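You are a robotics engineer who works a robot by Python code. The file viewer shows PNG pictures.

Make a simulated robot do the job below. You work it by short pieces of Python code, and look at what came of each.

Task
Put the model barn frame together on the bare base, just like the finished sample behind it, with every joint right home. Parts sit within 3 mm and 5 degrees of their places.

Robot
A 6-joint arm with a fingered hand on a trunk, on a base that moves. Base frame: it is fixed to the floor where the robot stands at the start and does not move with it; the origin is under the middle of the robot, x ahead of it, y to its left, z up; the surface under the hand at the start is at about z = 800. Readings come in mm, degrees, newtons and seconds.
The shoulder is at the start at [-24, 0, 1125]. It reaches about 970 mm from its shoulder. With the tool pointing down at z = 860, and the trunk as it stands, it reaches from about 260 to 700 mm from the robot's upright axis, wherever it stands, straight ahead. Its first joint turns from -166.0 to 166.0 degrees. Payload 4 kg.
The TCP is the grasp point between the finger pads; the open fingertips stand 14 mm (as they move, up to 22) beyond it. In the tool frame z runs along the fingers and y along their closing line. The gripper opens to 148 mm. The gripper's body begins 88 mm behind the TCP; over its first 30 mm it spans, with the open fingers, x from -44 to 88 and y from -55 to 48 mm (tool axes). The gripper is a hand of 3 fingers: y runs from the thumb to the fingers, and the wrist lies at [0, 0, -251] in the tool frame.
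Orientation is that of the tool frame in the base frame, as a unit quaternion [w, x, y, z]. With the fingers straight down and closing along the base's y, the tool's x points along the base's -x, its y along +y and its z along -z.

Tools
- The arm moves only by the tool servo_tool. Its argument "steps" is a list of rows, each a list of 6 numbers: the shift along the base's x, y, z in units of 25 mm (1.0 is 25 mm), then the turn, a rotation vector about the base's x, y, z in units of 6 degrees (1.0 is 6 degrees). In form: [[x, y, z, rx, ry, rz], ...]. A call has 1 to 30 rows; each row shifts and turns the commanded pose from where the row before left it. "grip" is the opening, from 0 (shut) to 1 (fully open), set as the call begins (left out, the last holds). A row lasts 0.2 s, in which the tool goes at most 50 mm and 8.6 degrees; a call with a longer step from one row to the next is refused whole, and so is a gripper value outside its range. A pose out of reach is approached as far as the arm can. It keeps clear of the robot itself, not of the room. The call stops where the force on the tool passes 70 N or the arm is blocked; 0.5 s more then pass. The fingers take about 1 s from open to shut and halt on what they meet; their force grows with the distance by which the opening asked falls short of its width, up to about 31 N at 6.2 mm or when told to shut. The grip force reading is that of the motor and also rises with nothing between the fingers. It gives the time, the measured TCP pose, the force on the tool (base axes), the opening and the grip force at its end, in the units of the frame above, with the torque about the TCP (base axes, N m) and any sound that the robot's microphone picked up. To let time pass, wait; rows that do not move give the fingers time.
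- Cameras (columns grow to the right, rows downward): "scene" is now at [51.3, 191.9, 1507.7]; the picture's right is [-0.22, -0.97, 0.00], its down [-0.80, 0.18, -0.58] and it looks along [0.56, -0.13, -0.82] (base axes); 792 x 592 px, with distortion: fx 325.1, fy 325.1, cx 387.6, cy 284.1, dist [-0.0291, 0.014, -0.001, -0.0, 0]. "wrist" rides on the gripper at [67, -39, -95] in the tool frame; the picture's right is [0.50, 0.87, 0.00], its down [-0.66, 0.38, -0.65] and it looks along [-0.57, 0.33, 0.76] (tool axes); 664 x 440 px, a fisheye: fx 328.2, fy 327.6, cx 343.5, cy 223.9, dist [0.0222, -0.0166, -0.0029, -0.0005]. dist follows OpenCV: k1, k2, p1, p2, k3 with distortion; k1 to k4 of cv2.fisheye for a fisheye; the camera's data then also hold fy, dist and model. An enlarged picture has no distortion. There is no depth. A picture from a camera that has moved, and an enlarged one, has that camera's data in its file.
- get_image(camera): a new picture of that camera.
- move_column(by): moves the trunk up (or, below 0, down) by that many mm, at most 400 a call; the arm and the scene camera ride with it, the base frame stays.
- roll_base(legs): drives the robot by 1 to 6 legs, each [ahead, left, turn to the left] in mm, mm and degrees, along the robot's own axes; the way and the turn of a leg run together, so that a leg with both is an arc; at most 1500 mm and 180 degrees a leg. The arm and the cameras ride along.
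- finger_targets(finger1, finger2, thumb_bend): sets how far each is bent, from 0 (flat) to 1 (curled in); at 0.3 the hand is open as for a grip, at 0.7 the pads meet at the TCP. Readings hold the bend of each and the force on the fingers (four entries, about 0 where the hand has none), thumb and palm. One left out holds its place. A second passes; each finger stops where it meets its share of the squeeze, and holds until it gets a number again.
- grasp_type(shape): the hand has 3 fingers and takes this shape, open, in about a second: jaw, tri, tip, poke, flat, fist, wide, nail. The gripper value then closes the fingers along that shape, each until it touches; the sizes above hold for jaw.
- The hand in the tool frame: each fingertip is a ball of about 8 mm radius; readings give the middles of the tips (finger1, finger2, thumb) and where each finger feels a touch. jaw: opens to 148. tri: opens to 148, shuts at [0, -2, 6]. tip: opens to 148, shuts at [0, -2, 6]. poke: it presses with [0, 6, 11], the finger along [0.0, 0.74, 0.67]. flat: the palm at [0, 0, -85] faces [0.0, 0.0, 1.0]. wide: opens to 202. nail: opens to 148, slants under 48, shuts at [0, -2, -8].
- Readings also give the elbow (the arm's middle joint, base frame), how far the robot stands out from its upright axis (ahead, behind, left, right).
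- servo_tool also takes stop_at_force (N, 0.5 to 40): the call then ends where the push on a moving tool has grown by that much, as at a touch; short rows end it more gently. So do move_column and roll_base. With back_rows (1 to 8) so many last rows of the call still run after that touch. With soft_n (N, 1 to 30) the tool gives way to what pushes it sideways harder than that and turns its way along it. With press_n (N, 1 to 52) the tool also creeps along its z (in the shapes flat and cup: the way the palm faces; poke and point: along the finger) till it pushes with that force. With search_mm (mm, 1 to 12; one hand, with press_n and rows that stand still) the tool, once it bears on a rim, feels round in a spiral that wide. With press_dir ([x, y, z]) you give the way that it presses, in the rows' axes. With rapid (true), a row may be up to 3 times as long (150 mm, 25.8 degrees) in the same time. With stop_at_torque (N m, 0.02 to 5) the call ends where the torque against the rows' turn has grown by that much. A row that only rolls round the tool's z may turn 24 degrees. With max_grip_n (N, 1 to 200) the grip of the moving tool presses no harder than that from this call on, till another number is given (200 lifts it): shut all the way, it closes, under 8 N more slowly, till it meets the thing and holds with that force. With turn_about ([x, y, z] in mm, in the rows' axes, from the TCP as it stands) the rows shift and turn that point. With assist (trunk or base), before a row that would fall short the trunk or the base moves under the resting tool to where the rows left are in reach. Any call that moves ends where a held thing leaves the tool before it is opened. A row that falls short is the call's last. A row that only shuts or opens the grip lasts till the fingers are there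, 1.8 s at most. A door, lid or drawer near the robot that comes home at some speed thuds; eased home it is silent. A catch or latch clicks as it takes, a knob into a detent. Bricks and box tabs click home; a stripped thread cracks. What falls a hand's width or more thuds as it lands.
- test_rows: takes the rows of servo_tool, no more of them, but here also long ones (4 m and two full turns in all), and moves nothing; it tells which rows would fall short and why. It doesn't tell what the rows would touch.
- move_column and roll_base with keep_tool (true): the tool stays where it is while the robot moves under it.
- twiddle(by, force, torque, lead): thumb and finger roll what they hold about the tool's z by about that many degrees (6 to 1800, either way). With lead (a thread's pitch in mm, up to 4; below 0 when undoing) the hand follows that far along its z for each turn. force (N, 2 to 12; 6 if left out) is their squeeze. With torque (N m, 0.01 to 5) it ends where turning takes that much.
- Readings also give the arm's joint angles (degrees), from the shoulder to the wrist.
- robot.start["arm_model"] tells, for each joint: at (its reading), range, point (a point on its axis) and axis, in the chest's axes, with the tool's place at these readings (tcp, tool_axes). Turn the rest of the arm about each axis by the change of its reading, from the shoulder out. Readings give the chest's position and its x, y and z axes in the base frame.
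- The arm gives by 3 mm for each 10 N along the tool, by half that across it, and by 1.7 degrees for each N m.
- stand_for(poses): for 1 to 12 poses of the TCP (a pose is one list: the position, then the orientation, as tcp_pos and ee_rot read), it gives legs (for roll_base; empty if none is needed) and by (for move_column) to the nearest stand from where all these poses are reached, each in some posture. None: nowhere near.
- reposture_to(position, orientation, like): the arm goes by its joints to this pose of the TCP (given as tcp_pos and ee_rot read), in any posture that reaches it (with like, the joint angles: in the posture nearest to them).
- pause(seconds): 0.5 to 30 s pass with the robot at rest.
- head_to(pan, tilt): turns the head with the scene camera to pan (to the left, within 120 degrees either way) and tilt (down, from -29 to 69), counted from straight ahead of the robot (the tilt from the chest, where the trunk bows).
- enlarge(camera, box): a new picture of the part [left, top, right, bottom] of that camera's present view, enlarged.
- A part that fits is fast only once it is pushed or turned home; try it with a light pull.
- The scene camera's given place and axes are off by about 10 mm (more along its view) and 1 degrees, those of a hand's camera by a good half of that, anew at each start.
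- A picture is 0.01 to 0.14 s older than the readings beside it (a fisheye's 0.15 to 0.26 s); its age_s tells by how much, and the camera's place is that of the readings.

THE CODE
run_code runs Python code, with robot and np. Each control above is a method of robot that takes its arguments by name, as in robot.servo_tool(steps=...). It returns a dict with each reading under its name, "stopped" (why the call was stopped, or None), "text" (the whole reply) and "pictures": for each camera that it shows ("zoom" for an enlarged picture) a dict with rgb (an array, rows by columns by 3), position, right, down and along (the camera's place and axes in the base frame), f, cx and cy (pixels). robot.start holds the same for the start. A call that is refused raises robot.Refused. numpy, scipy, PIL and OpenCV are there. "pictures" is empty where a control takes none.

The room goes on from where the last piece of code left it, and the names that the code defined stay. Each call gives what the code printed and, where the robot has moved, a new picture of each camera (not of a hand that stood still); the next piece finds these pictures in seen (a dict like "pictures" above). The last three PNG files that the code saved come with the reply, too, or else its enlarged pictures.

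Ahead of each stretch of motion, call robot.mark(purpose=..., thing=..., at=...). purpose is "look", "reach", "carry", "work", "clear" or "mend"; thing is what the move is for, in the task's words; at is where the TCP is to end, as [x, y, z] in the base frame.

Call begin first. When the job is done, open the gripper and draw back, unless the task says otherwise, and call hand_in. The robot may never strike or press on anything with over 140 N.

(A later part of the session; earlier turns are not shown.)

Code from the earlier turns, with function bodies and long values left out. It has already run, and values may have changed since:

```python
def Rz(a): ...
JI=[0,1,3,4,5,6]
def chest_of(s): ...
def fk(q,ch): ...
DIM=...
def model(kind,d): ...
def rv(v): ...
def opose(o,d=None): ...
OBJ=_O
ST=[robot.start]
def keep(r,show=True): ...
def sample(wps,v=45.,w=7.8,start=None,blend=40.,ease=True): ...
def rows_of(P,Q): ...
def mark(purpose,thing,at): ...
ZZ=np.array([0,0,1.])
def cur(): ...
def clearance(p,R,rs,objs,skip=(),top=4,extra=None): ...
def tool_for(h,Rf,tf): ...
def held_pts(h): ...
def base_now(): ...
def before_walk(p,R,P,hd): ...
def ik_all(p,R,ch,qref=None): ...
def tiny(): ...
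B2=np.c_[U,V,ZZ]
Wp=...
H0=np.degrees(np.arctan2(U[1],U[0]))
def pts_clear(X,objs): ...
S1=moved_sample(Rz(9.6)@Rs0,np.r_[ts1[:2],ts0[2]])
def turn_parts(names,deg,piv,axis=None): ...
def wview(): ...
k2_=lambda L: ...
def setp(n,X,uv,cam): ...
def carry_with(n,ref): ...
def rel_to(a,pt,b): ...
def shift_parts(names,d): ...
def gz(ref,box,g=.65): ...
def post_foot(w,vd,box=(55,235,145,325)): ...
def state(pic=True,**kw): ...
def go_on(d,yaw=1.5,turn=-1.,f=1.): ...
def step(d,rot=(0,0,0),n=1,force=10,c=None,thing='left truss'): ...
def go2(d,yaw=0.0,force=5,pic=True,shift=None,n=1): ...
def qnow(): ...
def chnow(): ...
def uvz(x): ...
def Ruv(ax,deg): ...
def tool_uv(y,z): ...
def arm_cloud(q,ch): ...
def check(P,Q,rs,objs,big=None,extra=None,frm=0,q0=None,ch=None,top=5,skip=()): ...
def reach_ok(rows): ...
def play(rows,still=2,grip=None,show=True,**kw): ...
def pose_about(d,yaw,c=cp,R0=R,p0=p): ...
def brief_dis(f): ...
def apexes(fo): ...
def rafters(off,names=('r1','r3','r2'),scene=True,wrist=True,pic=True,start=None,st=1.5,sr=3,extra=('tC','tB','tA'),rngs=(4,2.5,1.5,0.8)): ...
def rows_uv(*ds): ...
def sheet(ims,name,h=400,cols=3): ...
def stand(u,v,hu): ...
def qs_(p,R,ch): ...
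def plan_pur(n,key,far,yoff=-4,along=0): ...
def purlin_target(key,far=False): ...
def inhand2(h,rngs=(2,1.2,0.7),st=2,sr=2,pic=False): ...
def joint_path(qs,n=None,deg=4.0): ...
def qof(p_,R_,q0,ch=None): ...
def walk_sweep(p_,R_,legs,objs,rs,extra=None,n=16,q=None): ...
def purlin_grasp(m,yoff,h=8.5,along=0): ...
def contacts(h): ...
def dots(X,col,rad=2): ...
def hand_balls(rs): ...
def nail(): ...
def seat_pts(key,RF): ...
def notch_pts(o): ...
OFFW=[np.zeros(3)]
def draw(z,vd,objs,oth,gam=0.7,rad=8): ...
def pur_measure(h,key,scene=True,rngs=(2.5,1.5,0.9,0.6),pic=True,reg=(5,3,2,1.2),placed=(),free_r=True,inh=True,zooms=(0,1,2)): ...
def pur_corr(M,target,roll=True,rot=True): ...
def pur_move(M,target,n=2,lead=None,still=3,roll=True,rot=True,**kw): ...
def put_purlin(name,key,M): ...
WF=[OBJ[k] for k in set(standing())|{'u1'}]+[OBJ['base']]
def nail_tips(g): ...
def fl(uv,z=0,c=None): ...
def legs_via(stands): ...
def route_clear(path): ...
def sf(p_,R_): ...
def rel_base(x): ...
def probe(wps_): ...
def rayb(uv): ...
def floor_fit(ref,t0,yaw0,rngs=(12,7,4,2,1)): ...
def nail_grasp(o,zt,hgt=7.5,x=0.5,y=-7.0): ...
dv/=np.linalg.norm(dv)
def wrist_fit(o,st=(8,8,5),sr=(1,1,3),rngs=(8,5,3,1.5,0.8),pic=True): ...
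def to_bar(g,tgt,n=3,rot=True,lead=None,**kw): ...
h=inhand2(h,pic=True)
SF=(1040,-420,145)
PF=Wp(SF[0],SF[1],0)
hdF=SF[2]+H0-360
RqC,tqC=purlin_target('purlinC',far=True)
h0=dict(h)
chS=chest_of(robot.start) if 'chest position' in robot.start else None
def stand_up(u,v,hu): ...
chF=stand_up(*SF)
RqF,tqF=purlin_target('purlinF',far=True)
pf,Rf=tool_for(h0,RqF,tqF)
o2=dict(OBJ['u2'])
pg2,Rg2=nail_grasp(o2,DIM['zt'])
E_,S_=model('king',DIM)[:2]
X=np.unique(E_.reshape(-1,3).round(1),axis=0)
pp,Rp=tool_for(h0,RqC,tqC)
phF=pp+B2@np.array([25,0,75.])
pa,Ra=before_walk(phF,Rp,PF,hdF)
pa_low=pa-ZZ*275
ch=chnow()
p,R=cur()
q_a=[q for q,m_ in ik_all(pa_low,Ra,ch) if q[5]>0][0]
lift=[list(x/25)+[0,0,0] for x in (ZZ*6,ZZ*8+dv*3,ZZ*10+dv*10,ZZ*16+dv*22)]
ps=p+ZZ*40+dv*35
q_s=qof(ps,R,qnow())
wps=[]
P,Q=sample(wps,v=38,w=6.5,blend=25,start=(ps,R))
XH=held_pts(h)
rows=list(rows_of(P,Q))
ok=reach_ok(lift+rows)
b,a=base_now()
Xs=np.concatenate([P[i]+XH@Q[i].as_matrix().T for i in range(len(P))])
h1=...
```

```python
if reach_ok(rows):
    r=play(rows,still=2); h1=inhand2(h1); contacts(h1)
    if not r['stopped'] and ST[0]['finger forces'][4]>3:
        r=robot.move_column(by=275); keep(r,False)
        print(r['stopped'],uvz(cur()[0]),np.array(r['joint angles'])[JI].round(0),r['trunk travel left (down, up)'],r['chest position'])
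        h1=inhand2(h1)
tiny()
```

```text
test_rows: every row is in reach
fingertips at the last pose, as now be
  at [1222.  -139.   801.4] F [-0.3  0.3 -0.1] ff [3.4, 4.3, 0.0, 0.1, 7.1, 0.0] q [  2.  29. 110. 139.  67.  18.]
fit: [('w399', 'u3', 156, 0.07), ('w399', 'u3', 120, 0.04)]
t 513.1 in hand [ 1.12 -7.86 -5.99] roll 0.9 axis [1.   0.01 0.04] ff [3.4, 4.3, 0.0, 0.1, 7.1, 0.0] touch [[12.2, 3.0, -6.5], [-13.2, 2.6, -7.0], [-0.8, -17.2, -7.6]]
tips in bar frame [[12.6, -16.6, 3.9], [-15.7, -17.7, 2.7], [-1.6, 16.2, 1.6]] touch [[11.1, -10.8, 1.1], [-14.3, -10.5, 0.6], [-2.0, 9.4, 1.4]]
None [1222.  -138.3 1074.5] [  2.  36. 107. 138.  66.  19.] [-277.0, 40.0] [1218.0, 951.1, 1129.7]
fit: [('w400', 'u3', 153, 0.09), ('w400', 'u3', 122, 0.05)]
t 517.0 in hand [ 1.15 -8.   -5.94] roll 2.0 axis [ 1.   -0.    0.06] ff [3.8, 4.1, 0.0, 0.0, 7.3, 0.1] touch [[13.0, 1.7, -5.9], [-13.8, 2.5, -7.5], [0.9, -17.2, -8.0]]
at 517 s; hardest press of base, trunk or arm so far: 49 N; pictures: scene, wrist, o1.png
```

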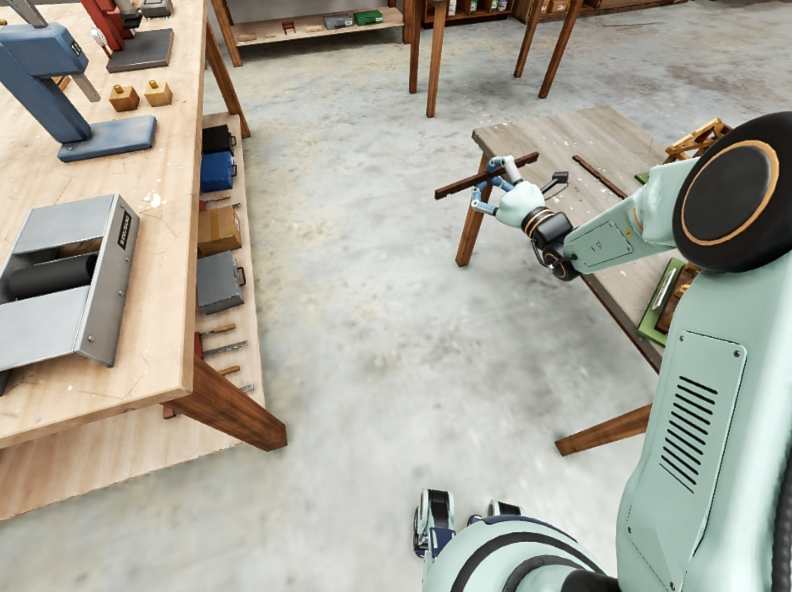

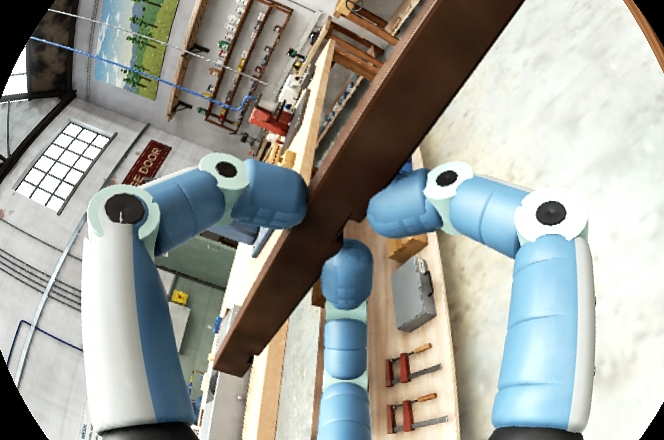

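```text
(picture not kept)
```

```python
h=h1
def legs_via(stands):
    b,a=base_now(); out=[]
    for u,v,hu in stands:
        Pn=Wp(u,v,0); th=(hu+H0-a+180)%360-180
        D=Rz(-a-th/2)@(Pn-b); D=D/np.sinc(np.radians(th/2)/np.pi)
        out.append([float(D[0]),float(D[1]),float(th)]); b,a=Pn,a+th
    return out
p,R=cur(); XH=held_pts(h)
W3=WF+[OBJ['u2']]+S1
for st_ in ([(1360,40,-140),(1048,-420,145)],):
    L=legs_via(st_); print(np.round(L))
    dmin,path=walk_sweep(p,R,L,W3,nail(),XH,n=20,q=qnow()); route_clear(path)
if dmin>15:
    mark('carry','purlin',phF)
    r=robot.roll_base(legs=L); keep(r,False)
    print(r['stopped'],uvz(base_now()[0]),base_now()[1]-H0,[l for l in r['text'].split('\n') if any(w_ in l for w_ in('leant','heard','bump'))])
    print(uvz(cur()[0])); h=inhand2(h); contacts(h)
tiny()
```

```text
[[405. 251. -23.]
 [357. 479. -75.]]
 sweep [('r3', (49.0, 'f1d', 39)), ('r2', (58.6, 'f2d', 39)), ('r1', (63.8, 'held', 40)), ('k3', (67.7, 'f1d', 39))] end [1048. -420. -215.]
 axis to top 153 to legs [1047, 569, 733, 292] to back bench 419 machine 1150
None [1042.8 -437.7    0. ] 146.88714521779042 []
[ 420.6 -181.  1076.6]
fit: [('w401', 'u3', 137, 0.08), ('w401', 'u3', 116, 0.05)]
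t 524.4 in hand [ 1.27 -8.07 -5.7 ] roll 2.6 axis [ 1.   -0.01  0.05] ff [3.4, 4.0, 0.0, 0.1, 6.9, 0.0] touch [[14.6, 3.1, -5.7], [-14.4, 3.4, -8.9], [0.2, -17.4, -9.4]]
tips in bar frame [[13.8, -17.0, 4.4], [-16.1, -17.6, 3.3], [-0.8, 15.7, 2.6]] touch [[13.2, -11.2, 1.1], [-15.9, -11.2, 3.0], [-1.2, 9.5, 3.2]]
at 524 s; hardest press of base, trunk or arm so far: 49 N; pictures: scene, wrist, o1.png
```

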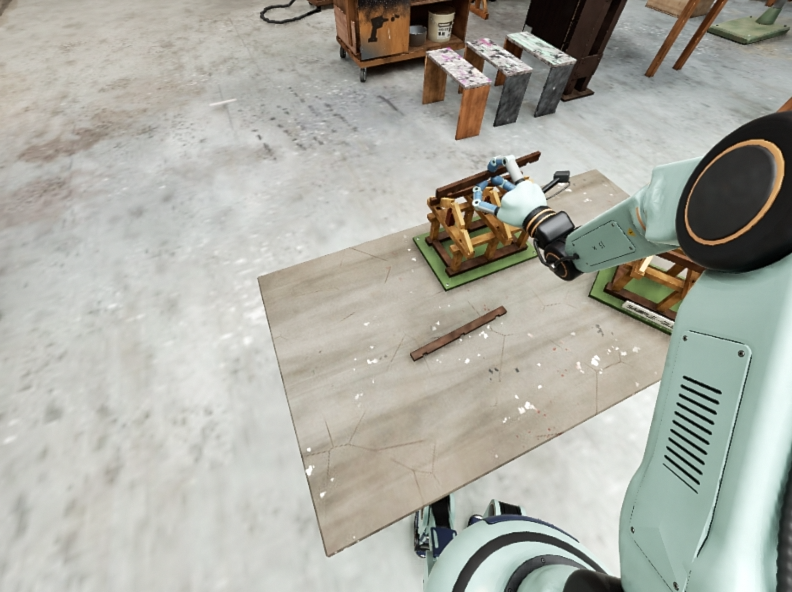

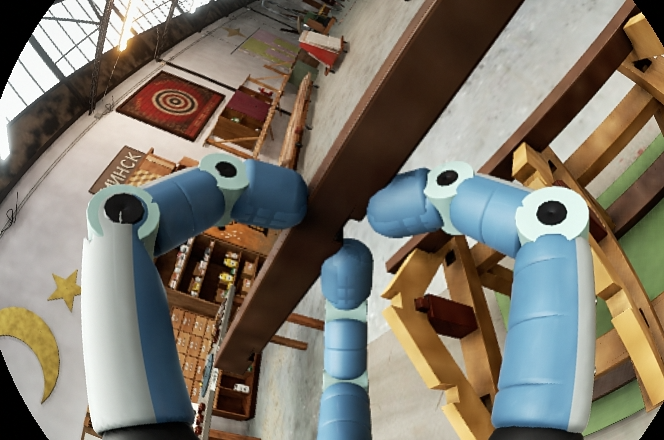

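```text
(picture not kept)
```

```python
OFFW[0]=np.zeros(3)
M=pur_measure(h,'purlinC',reg=(10,7,4,2.5,1.5),placed=('u1',),inh=False)
```

```text
notch - seat (u,v,z)  L [ 11.9 -43.6  73.1]  M [ 21.1 -43.5  72. ]  R [ 30.  -43.8  71.2]  top leans +u 0.4  off [-2.1 -3.  -3.9]
at 524 s; hardest press of base, trunk or arm so far: 49 N; pictures: o1.png
```

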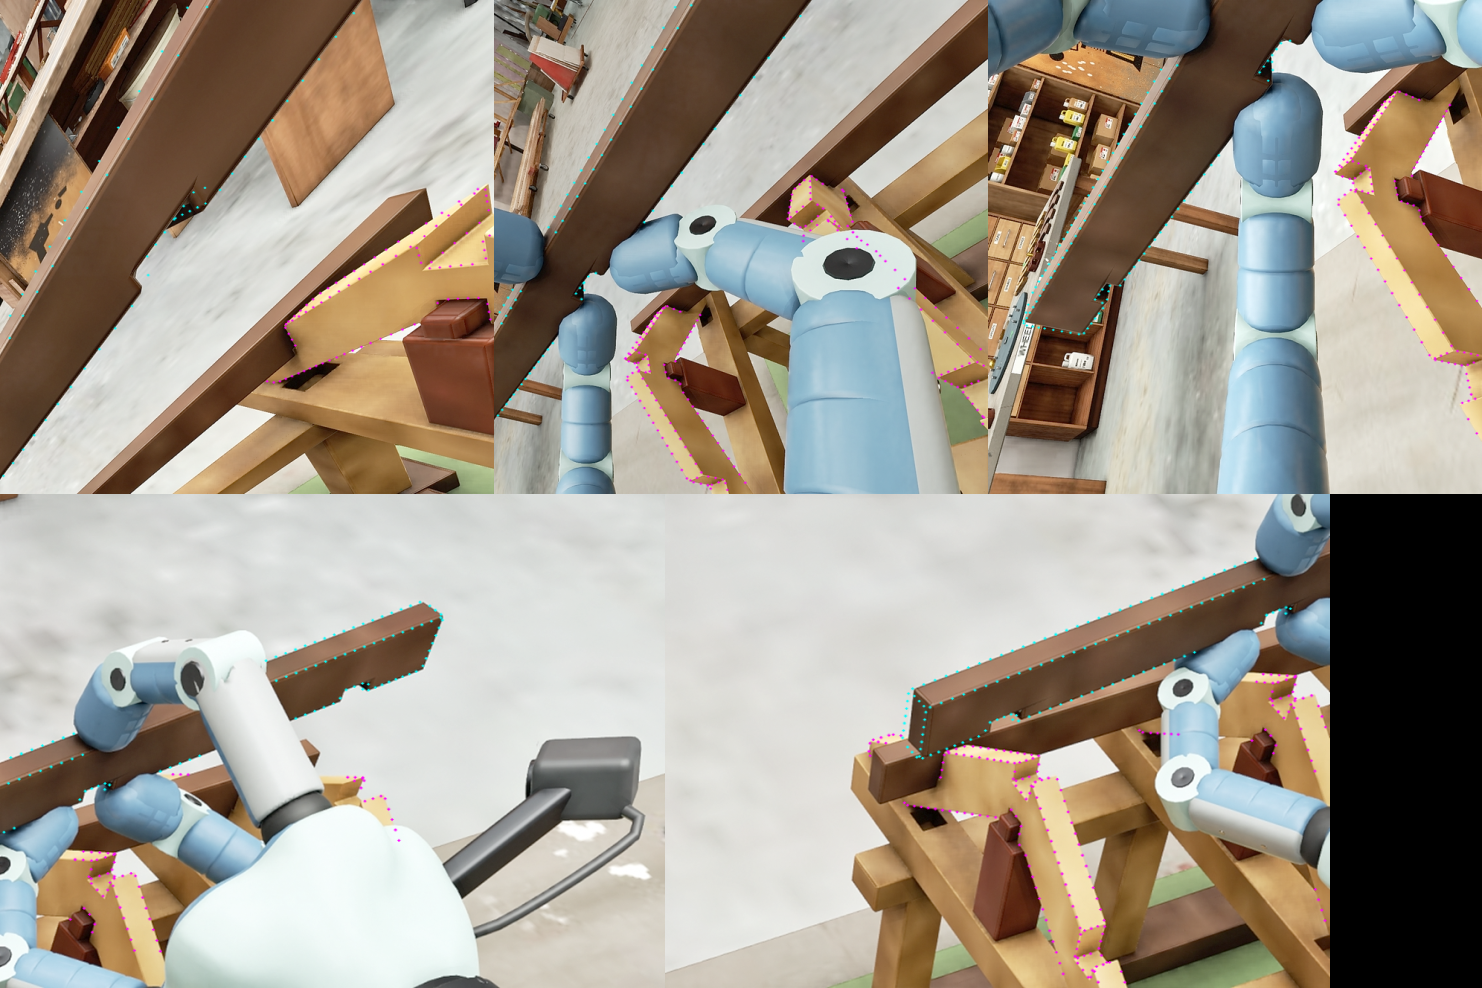

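```python
mark('carry','ridge purlin',pp)
r=pur_move(M,(0,0,34),n=6,lead=0.6)
if r and not r['stopped']: M=pur_measure(M['h'],'purlinC',placed=('u1',),reg=(6,4,2.5,1.5))
```

```text
move [-21.   43.6 -38.1] turn [-0.52 -0.4  -4.92]
 test_rows: every row is in reach
fingertips at the last pose, as now be
  at [ 400.6 -134.4 1038.8] F [-0.  -0.1 -0. ] ff [3.4, 3.9, 0.1, 0.1, 7.1, 0.0] q [  3.  43. 100. 142.  64.  19.]
fit: [('w404', 'u3', 141, 0.08), ('w404', 'u3', 122, 0.07)]
t 526.2 in hand [ 1.24 -8.01 -5.71] roll 2.5 axis [ 1.   -0.    0.05] ff [3.4, 3.9, 0.1, 0.1, 7.1, 0.0] touch [[13.6, 3.1, -6.2], [-13.7, 3.7, -9.6], [0.1, -17.4, -8.6]]
notch - seat (u,v,z)  L [ 0.7  1.4 34.4]  M [ 1.7  0.8 35.8]  R [ 2.3  0.5 36.9]  top leans +u -0.3  off [-0.9 -3.1 -2.3]
at 526 s; hardest press of base, trunk or arm so far: 49 N; pictures: scene, wrist, o1.png
```

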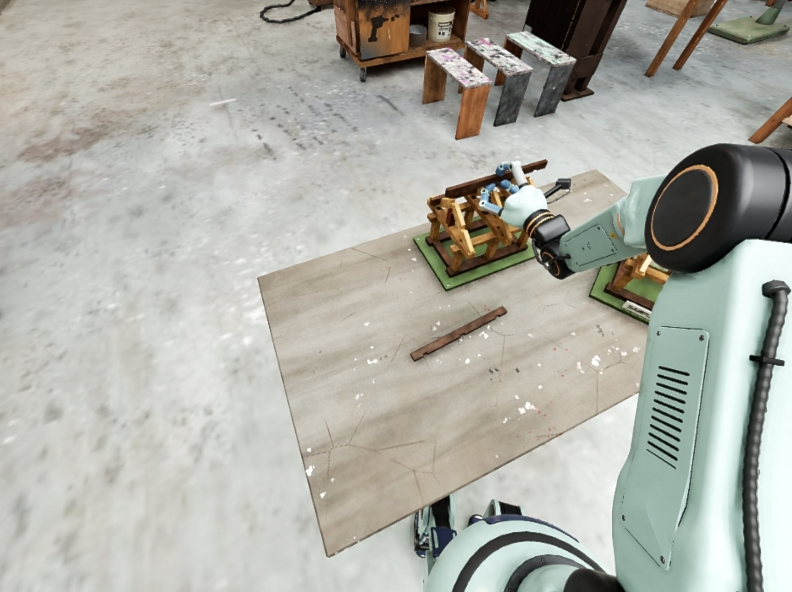

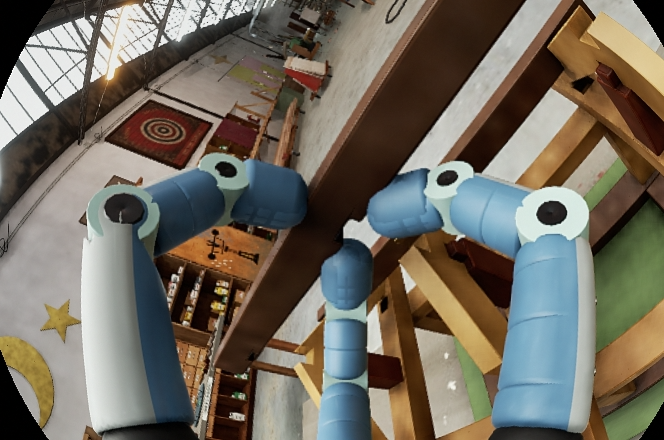

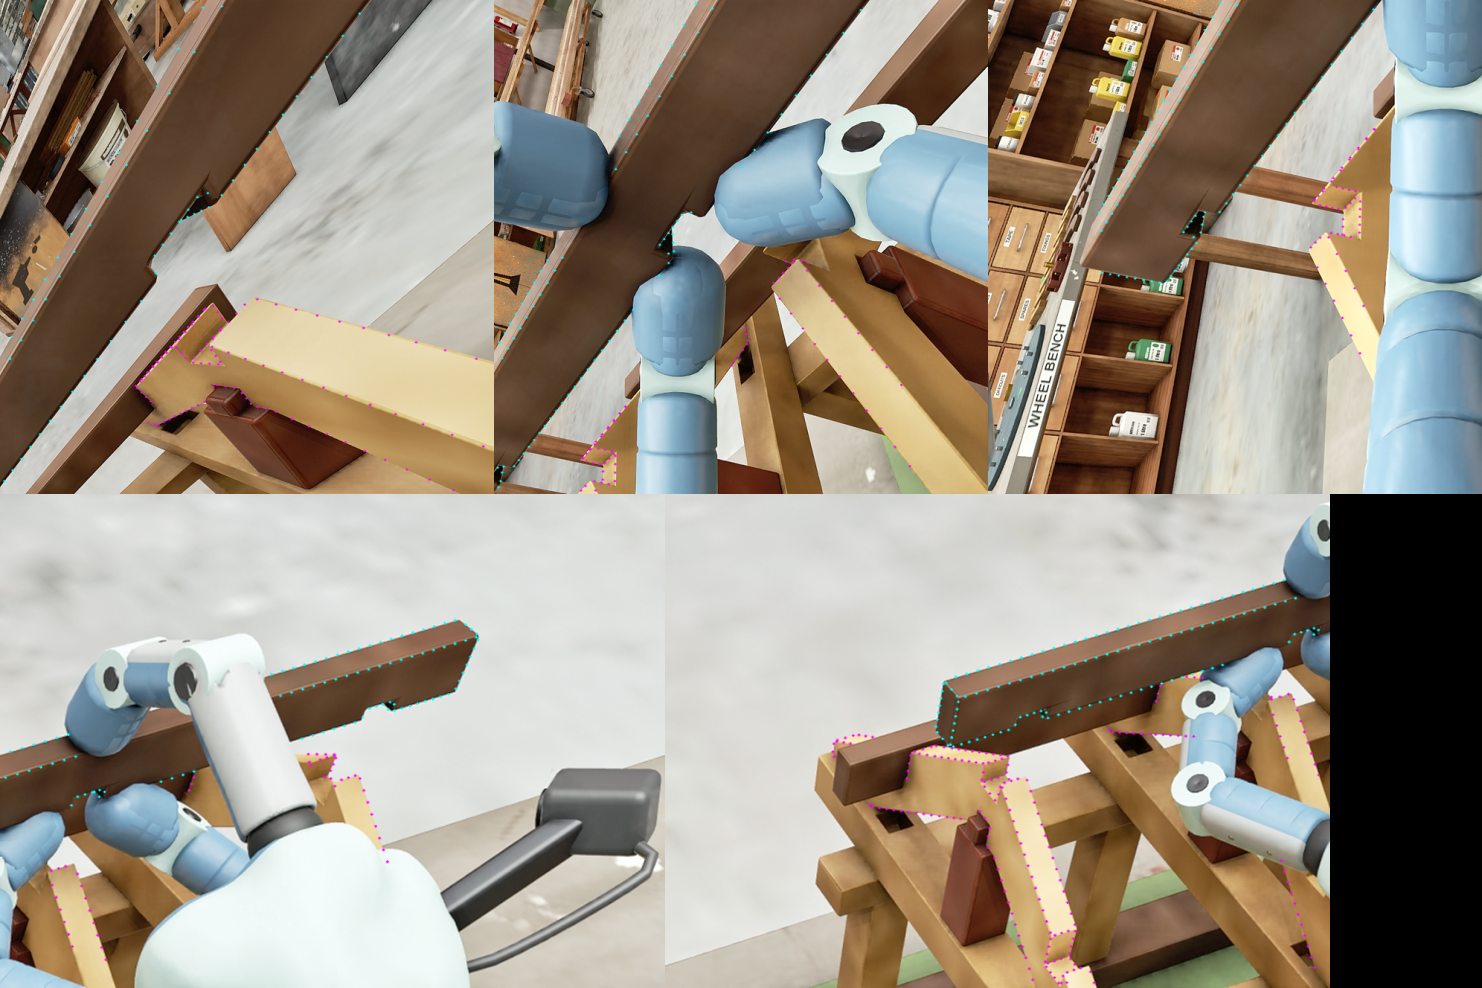

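```python
r=pur_move(M,(0,0.4,13),n=4,lead=0.3,roll=False,stop_at_force=2.5)
if r: M=pur_measure(M['h'],'purlinC',placed=('u1',),reg=(4,2.5,1.5))
```

```text
move [ -1.5  -0.6 -22.7] turn [ 0.68  0.   -0.42]
 test_rows: every row is in reach
fingertips at the last pose, as now be
  at [ 397.4 -137.4 1014.9] F [-0.   0.4  0.3] ff [3.8, 3.6, 0.1, 0.1, 7.5, 0.0] q [  3.  46.  99. 144.  65.  16.]
fit: [('w407', 'u3', 135, 0.09), ('w407', 'u3', 114, 0.07)]
t 528.0 in hand [ 1.13 -8.29 -5.86] roll 2.0 axis [ 1.   -0.    0.04] ff [3.8, 3.6, 0.1, 0.1, 7.5, 0.0] touch [[12.5, 3.7, -6.2], [-14.3, 3.2, -8.3], [-0.5, -16.8, -8.2]]
notch - seat (u,v,z)  L [-0.1 -0.6 11.8]  M [-1.3 -0.9 12.5]  R [-2.9 -1.4 12.8]  top leans +u -0.9  off [-0.7 -1.8 -1.8]
at 528 s; hardest press of base, trunk or arm so far: 49 N; pictures: scene, wrist, o1.png
```

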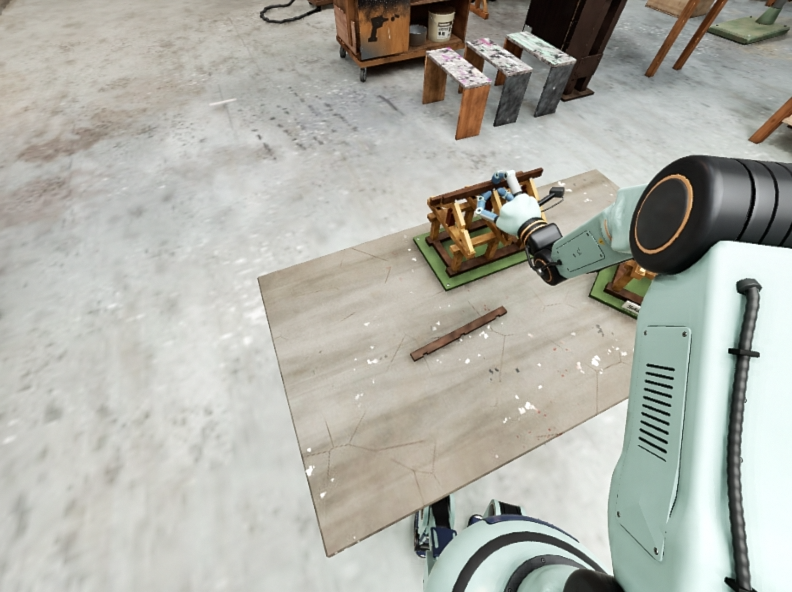

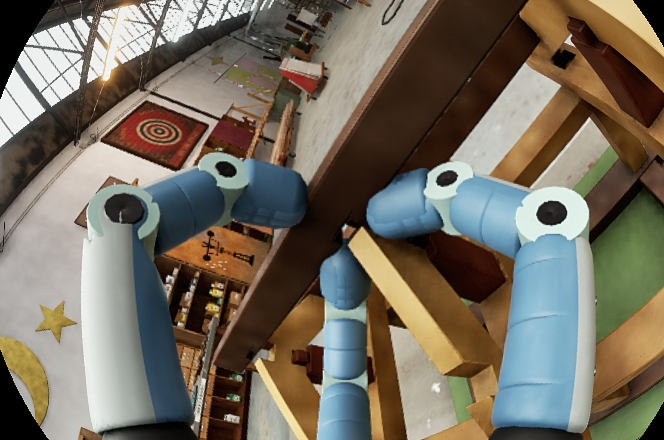

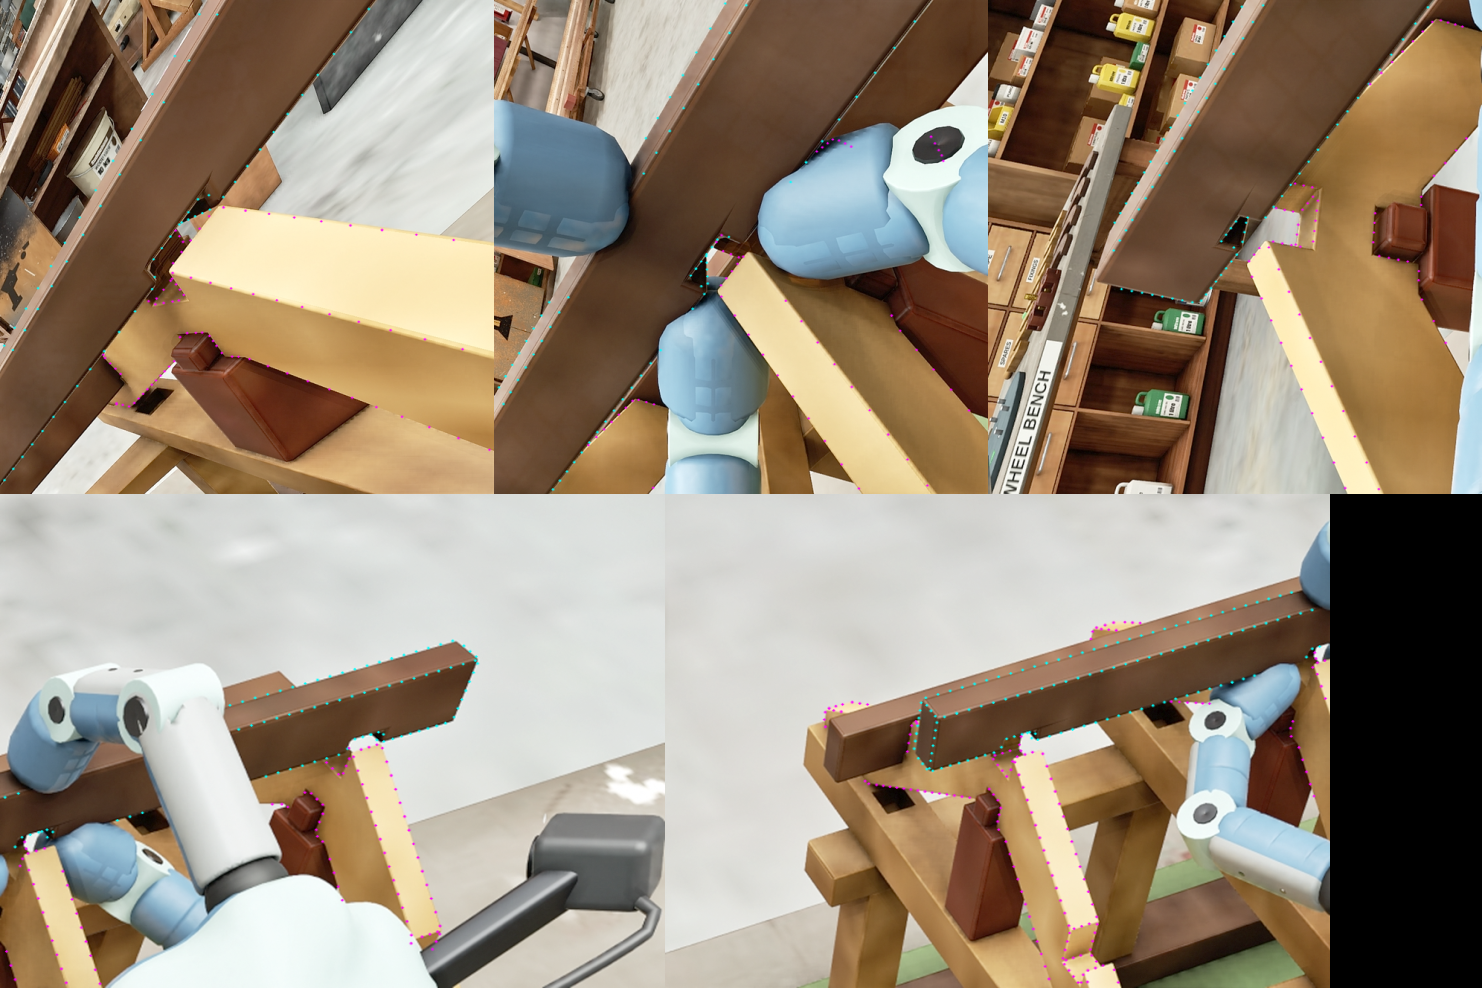

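```python
r=pur_move(M,(0,0.3,11.5),n=2,roll=False,stop_at_force=2.5)
if r: M=pur_measure(M['h'],'purlinC',placed=('u1',),reg=(3,2,1.2))
```

```text
move [ 1.4  1.3 -0.9] turn [0.26 0.   0.78]
 test_rows: every row is in reach
fingertips at the last pose, as now be
  at [ 400.9 -135.7 1014.2] F [-0.7  0.   0.1] ff [3.9, 3.6, 0.0, 0.1, 7.2, 0.0] q [  3.  46.  99. 142.  65.  16.]
fit: [('w410', 'u3', 134, 0.1), ('w410', 'u3', 113, 0.09)]
t 529.3 in hand [ 1.3  -8.3  -5.93] roll 2.0 axis [1.   0.   0.03] ff [3.9, 3.6, 0.0, 0.1, 7.2, 0.0] touch [[13.2, 3.5, -6.2], [-13.8, 2.8, -8.3], [0.1, -17.0, -8.0]]
notch - seat (u,v,z)  L [ 1.   0.8 10.7]  M [-0.   0.7 10.6]  R [-0.9  0.1 10.1]  top leans +u -1.1  off [-2.7 -2.1 -3. ]
at 530 s; hardest press of base, trunk or arm so far: 49 N; pictures: scene, wrist, o1.png
```

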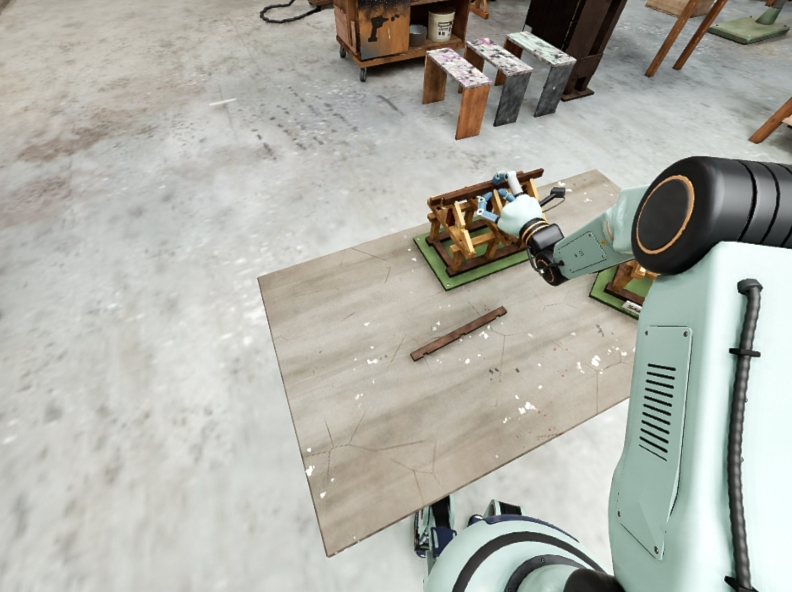

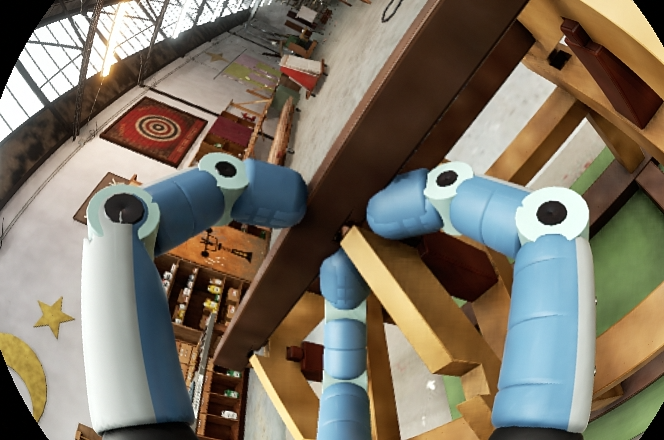

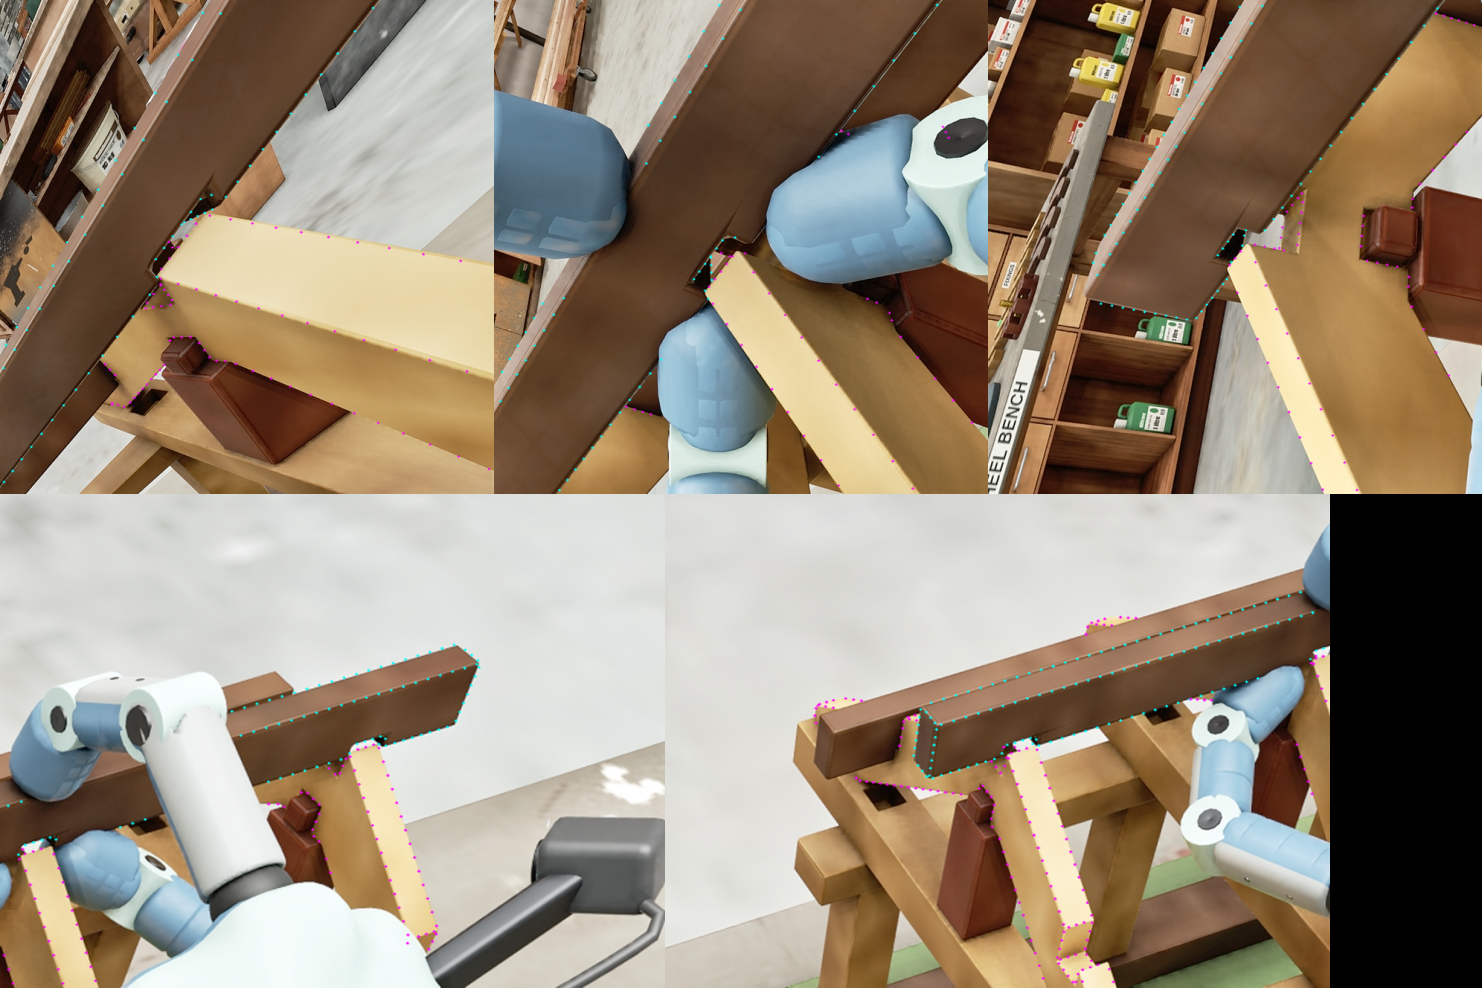

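```python
r=pur_move(M,(0,0.1,10.0),n=2,roll=False,stop_at_force=2.5)
if r: M=pur_measure(M['h'],'purlinC',placed=('u1',),reg=(3,2,1.2))
```

```text
move [-0.  -0.4 -0.5] turn [-0.16  0.    0.53]
 test_rows: every row is in reach
fingertips at the last pose, as now be
  at [ 397.9 -134.8 1013.1] F [-0.4 -0.1 -0.3] ff [3.8, 3.5, 0.1, 0.1, 7.1, 0.0] q [  3.  46.  98. 142.  65.  17.]
fit: [('w413', 'u3', 151, 0.09), ('w413', 'u3', 115, 0.05)]
t 530.9 in hand [ 1.22 -8.29 -5.73] roll 2.2 axis [1.   0.   0.03] ff [3.8, 3.5, 0.1, 0.1, 7.1, 0.0] touch [[12.4, 3.1, -6.0], [-13.8, 2.9, -7.7], [0.3, -17.1, -7.8]]
notch - seat (u,v,z)  L [ 0.2  0.9 10.5]  M [-0.1  0.6 10.4]  R [-0.4  0.3 10. ]  top leans +u -0.9  off [ 0.4 -2.7 -2. ]
at 531 s; hardest press of base, trunk or arm so far: 49 N; pictures: scene, wrist, o1.png
```

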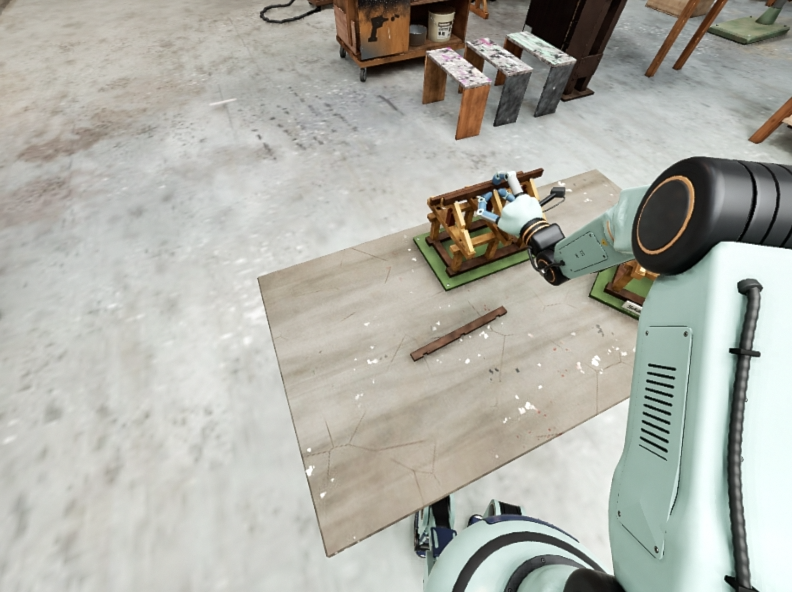

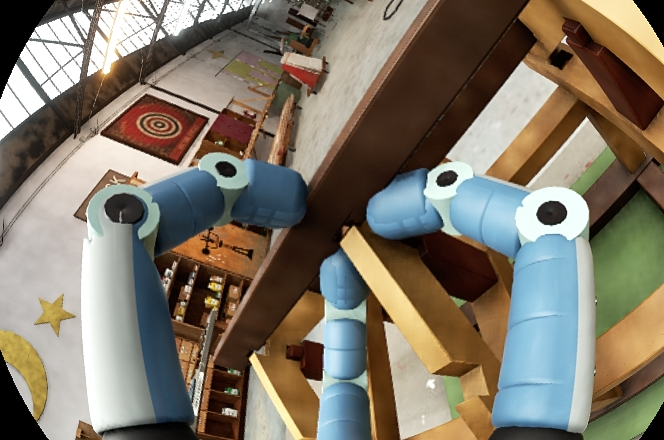

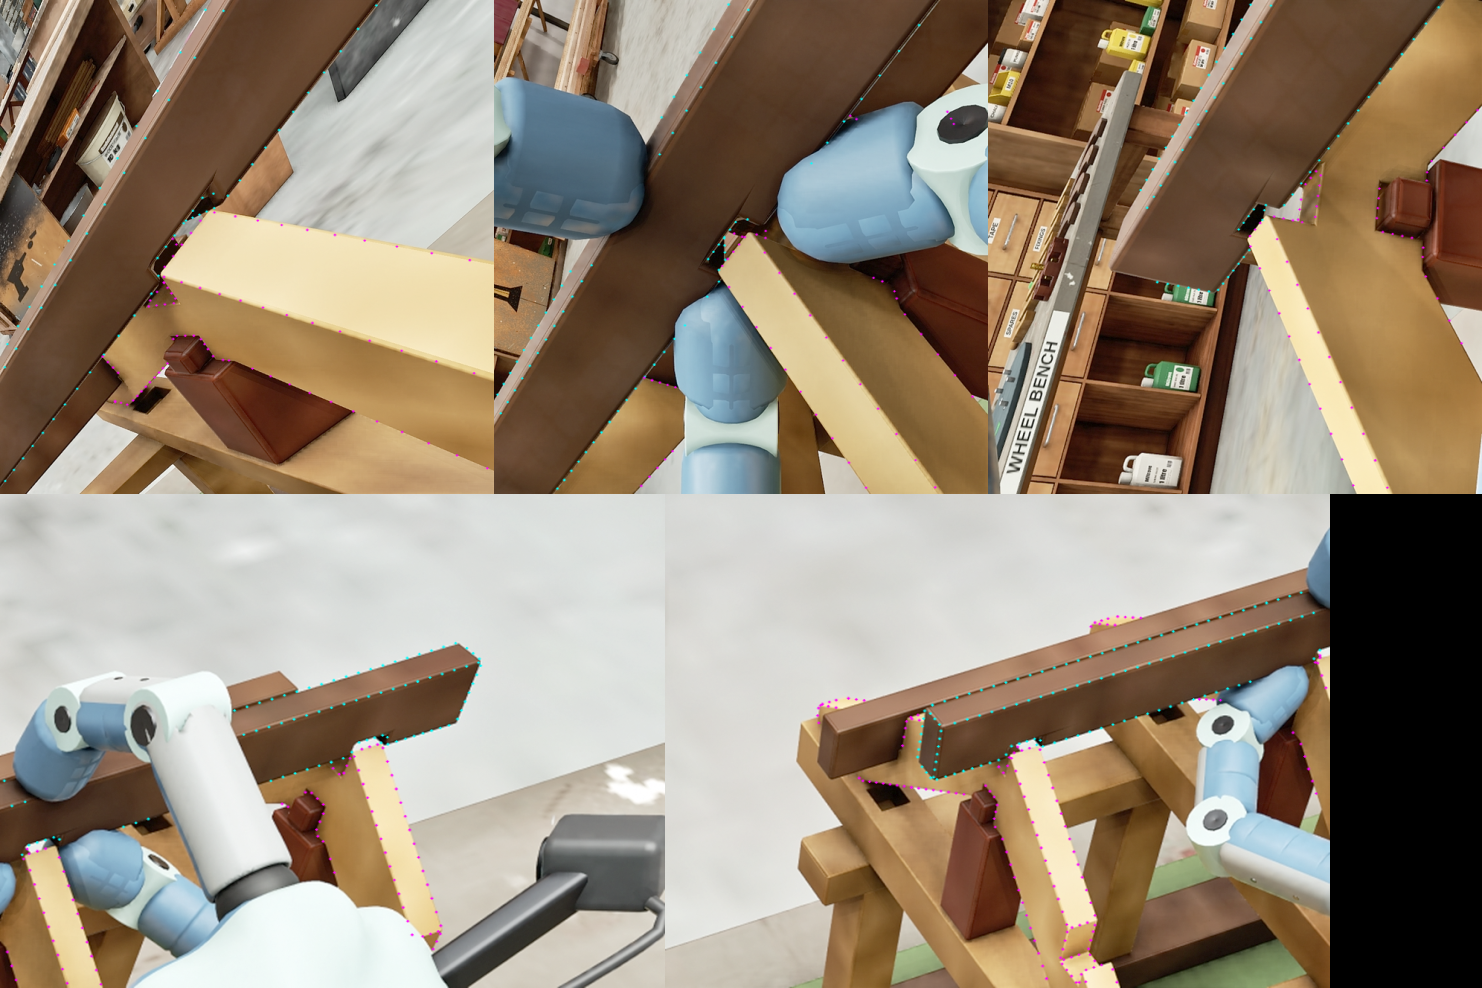

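```python
mark('work','ridge purlin',cur()[0]+np.array([0,0,-10.]))
rows=rows_uv((0.1,-0.45,-1.5),(0,0,-1.5),(0,0,-1.3),(0,0,-1.2))
if reach_ok(rows):
    r=play(rows,still=3,stop_at_force=2.0)
    M=pur_measure(M['h'],'purlinC',placed=('u1',),reg=(3,2,1.2))
```

```text
test_rows: every row is in reach
fingertips at the last pose, as now be
  at [ 398.8 -137.2 1007.2] F [-0.2 -0.1 -0.5] ff [3.8, 3.7, 0.0, 0.0, 7.3, 0.1] q [  3.  47.  98. 142.  65.  16.]
fit: [('w416', 'u3', 138, 0.09), ('w416', 'u3', 109, 0.07)]
t 532.5 in hand [ 2.53 -8.31 -5.85] roll 2.2 axis [ 1.   -0.    0.04] ff [3.8, 3.7, 0.0, 0.0, 7.3, 0.1] touch [[13.4, 2.8, -5.3], [-14.0, 2.3, -8.5], [0.3, -16.6, -8.3]]
notch - seat (u,v,z)  L [-0.8  0.6  5.5]  M [-0.3 -0.   5.3]  R [-0.1 -0.3  4.7]  top leans +u -0.9  off [-0.7 -1.  -1.2]
at 533 s; hardest press of base, trunk or arm so far: 49 N; pictures: scene, wrist, o1.png
```

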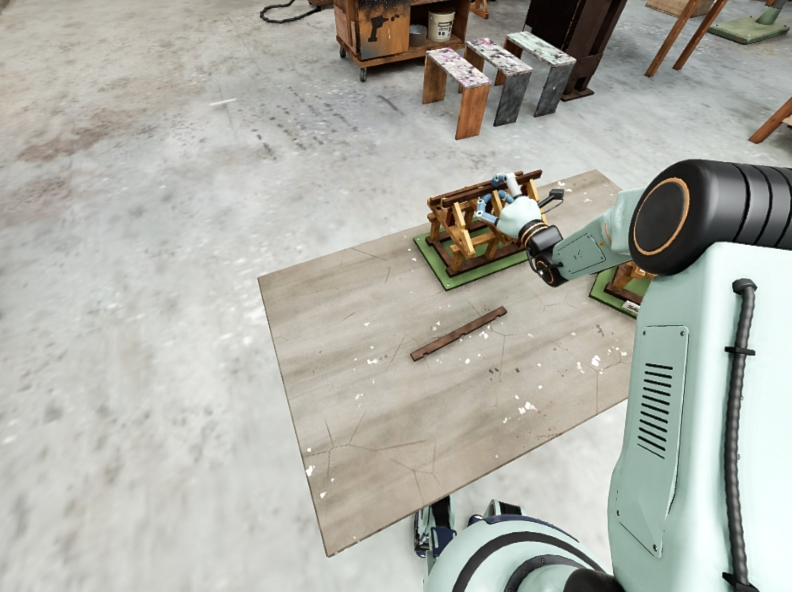

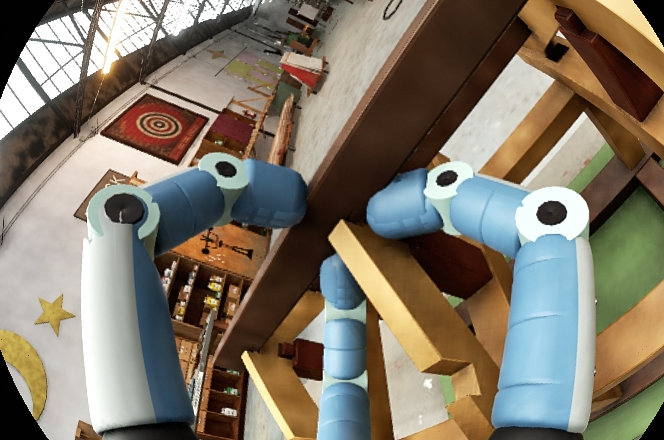

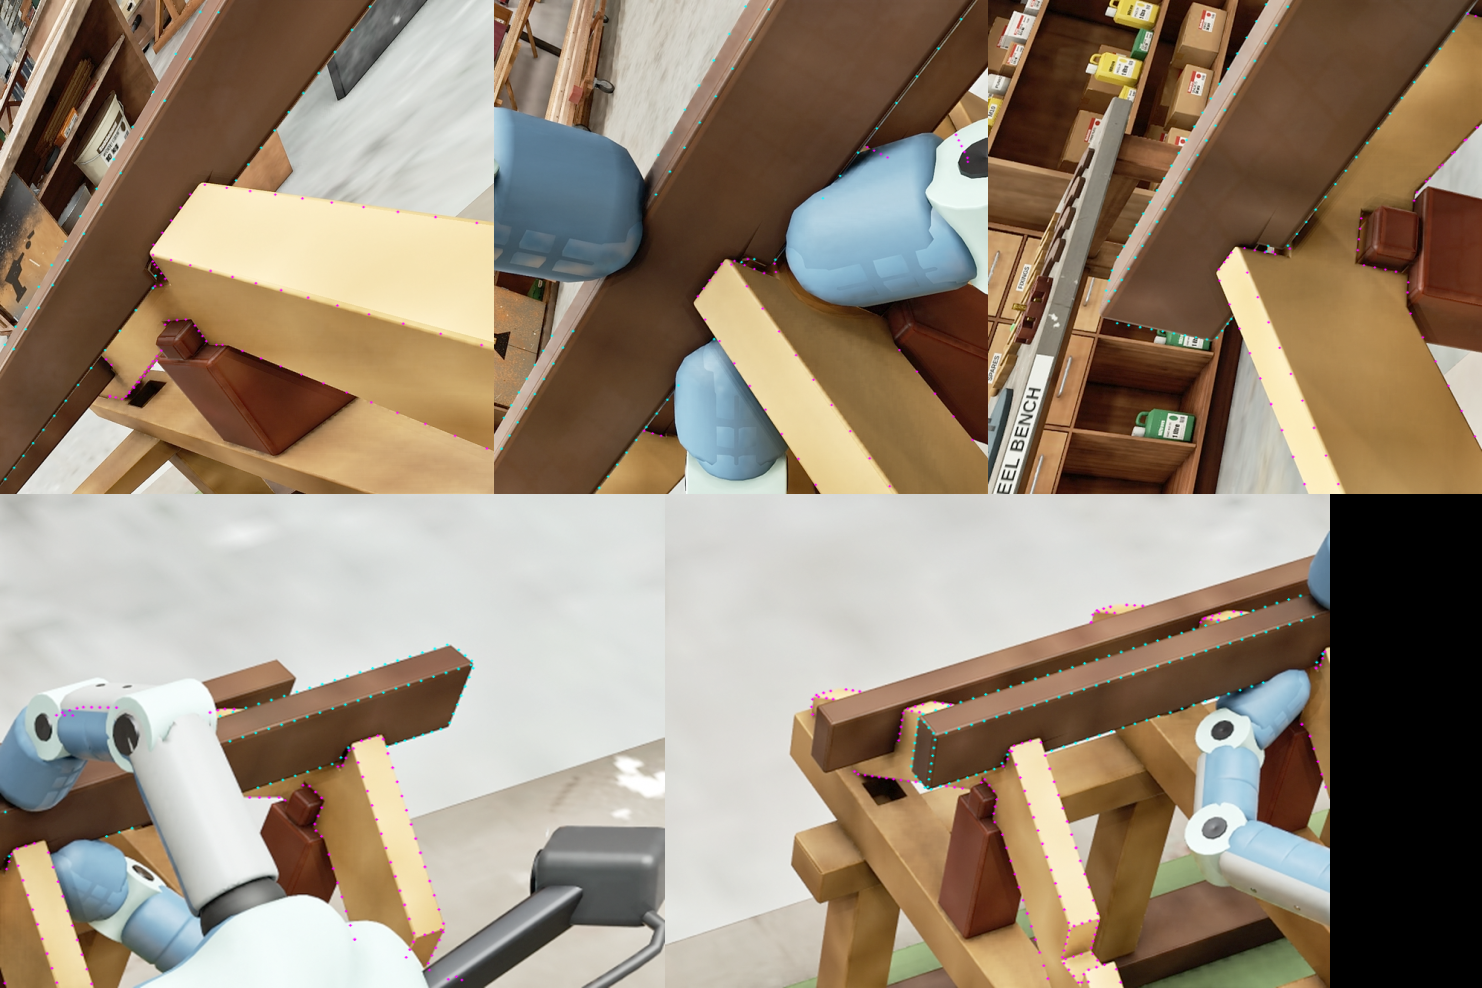

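```python
rows=rows_uv((0.2,0,-1.5),(0,0,-1.3),(0,0,-1.2),(0,0,-1.0),(0,0,-1.0))
if reach_ok(rows):
    r=play(rows,still=2,stop_at_force=2.0)
    M=pur_measure(M['h'],'purlinC',placed=('u1',),reg=(3,2,1.2))
```

```text
test_rows: every row is in reach
fingertips at the last pose, as now be
  STOPPED stopped in row 6: the force on the tool changed by as much as was asked; the commanded pose now lies on the row's line, as far along as the tool got
  at [ 399.1 -137.1 1003.8] F [-0.3  0.1  1. ] ff [5.0, 5.3, 0.1, 0.1, 8.1, 0.0] q [  3.  48.  98. 142.  66.  16.]
fit: [('w419', 'u3', 132, 0.09), ('w419', 'u3', 108, 0.07)]
t 534.2 in hand [ 1.74 -8.63 -5.82] roll 2.2 axis [1.   0.   0.04] ff [5.0, 5.3, 0.1, 0.1, 8.1, 0.0] touch [[12.9, 4.3, -6.0], [-12.4, 3.4, -7.1], [0.1, -17.9, -7.5]]
notch - seat (u,v,z)  L [-0.4  0.9  0.7]  M [0.  0.3 1.1]  R [ 0.1 -0.   1. ]  top leans +u -1.0  off [-0.5 -0.7 -2.3]
at 534 s; hardest press of base, trunk or arm so far: 49 N; pictures: scene, wrist, o1.png
```

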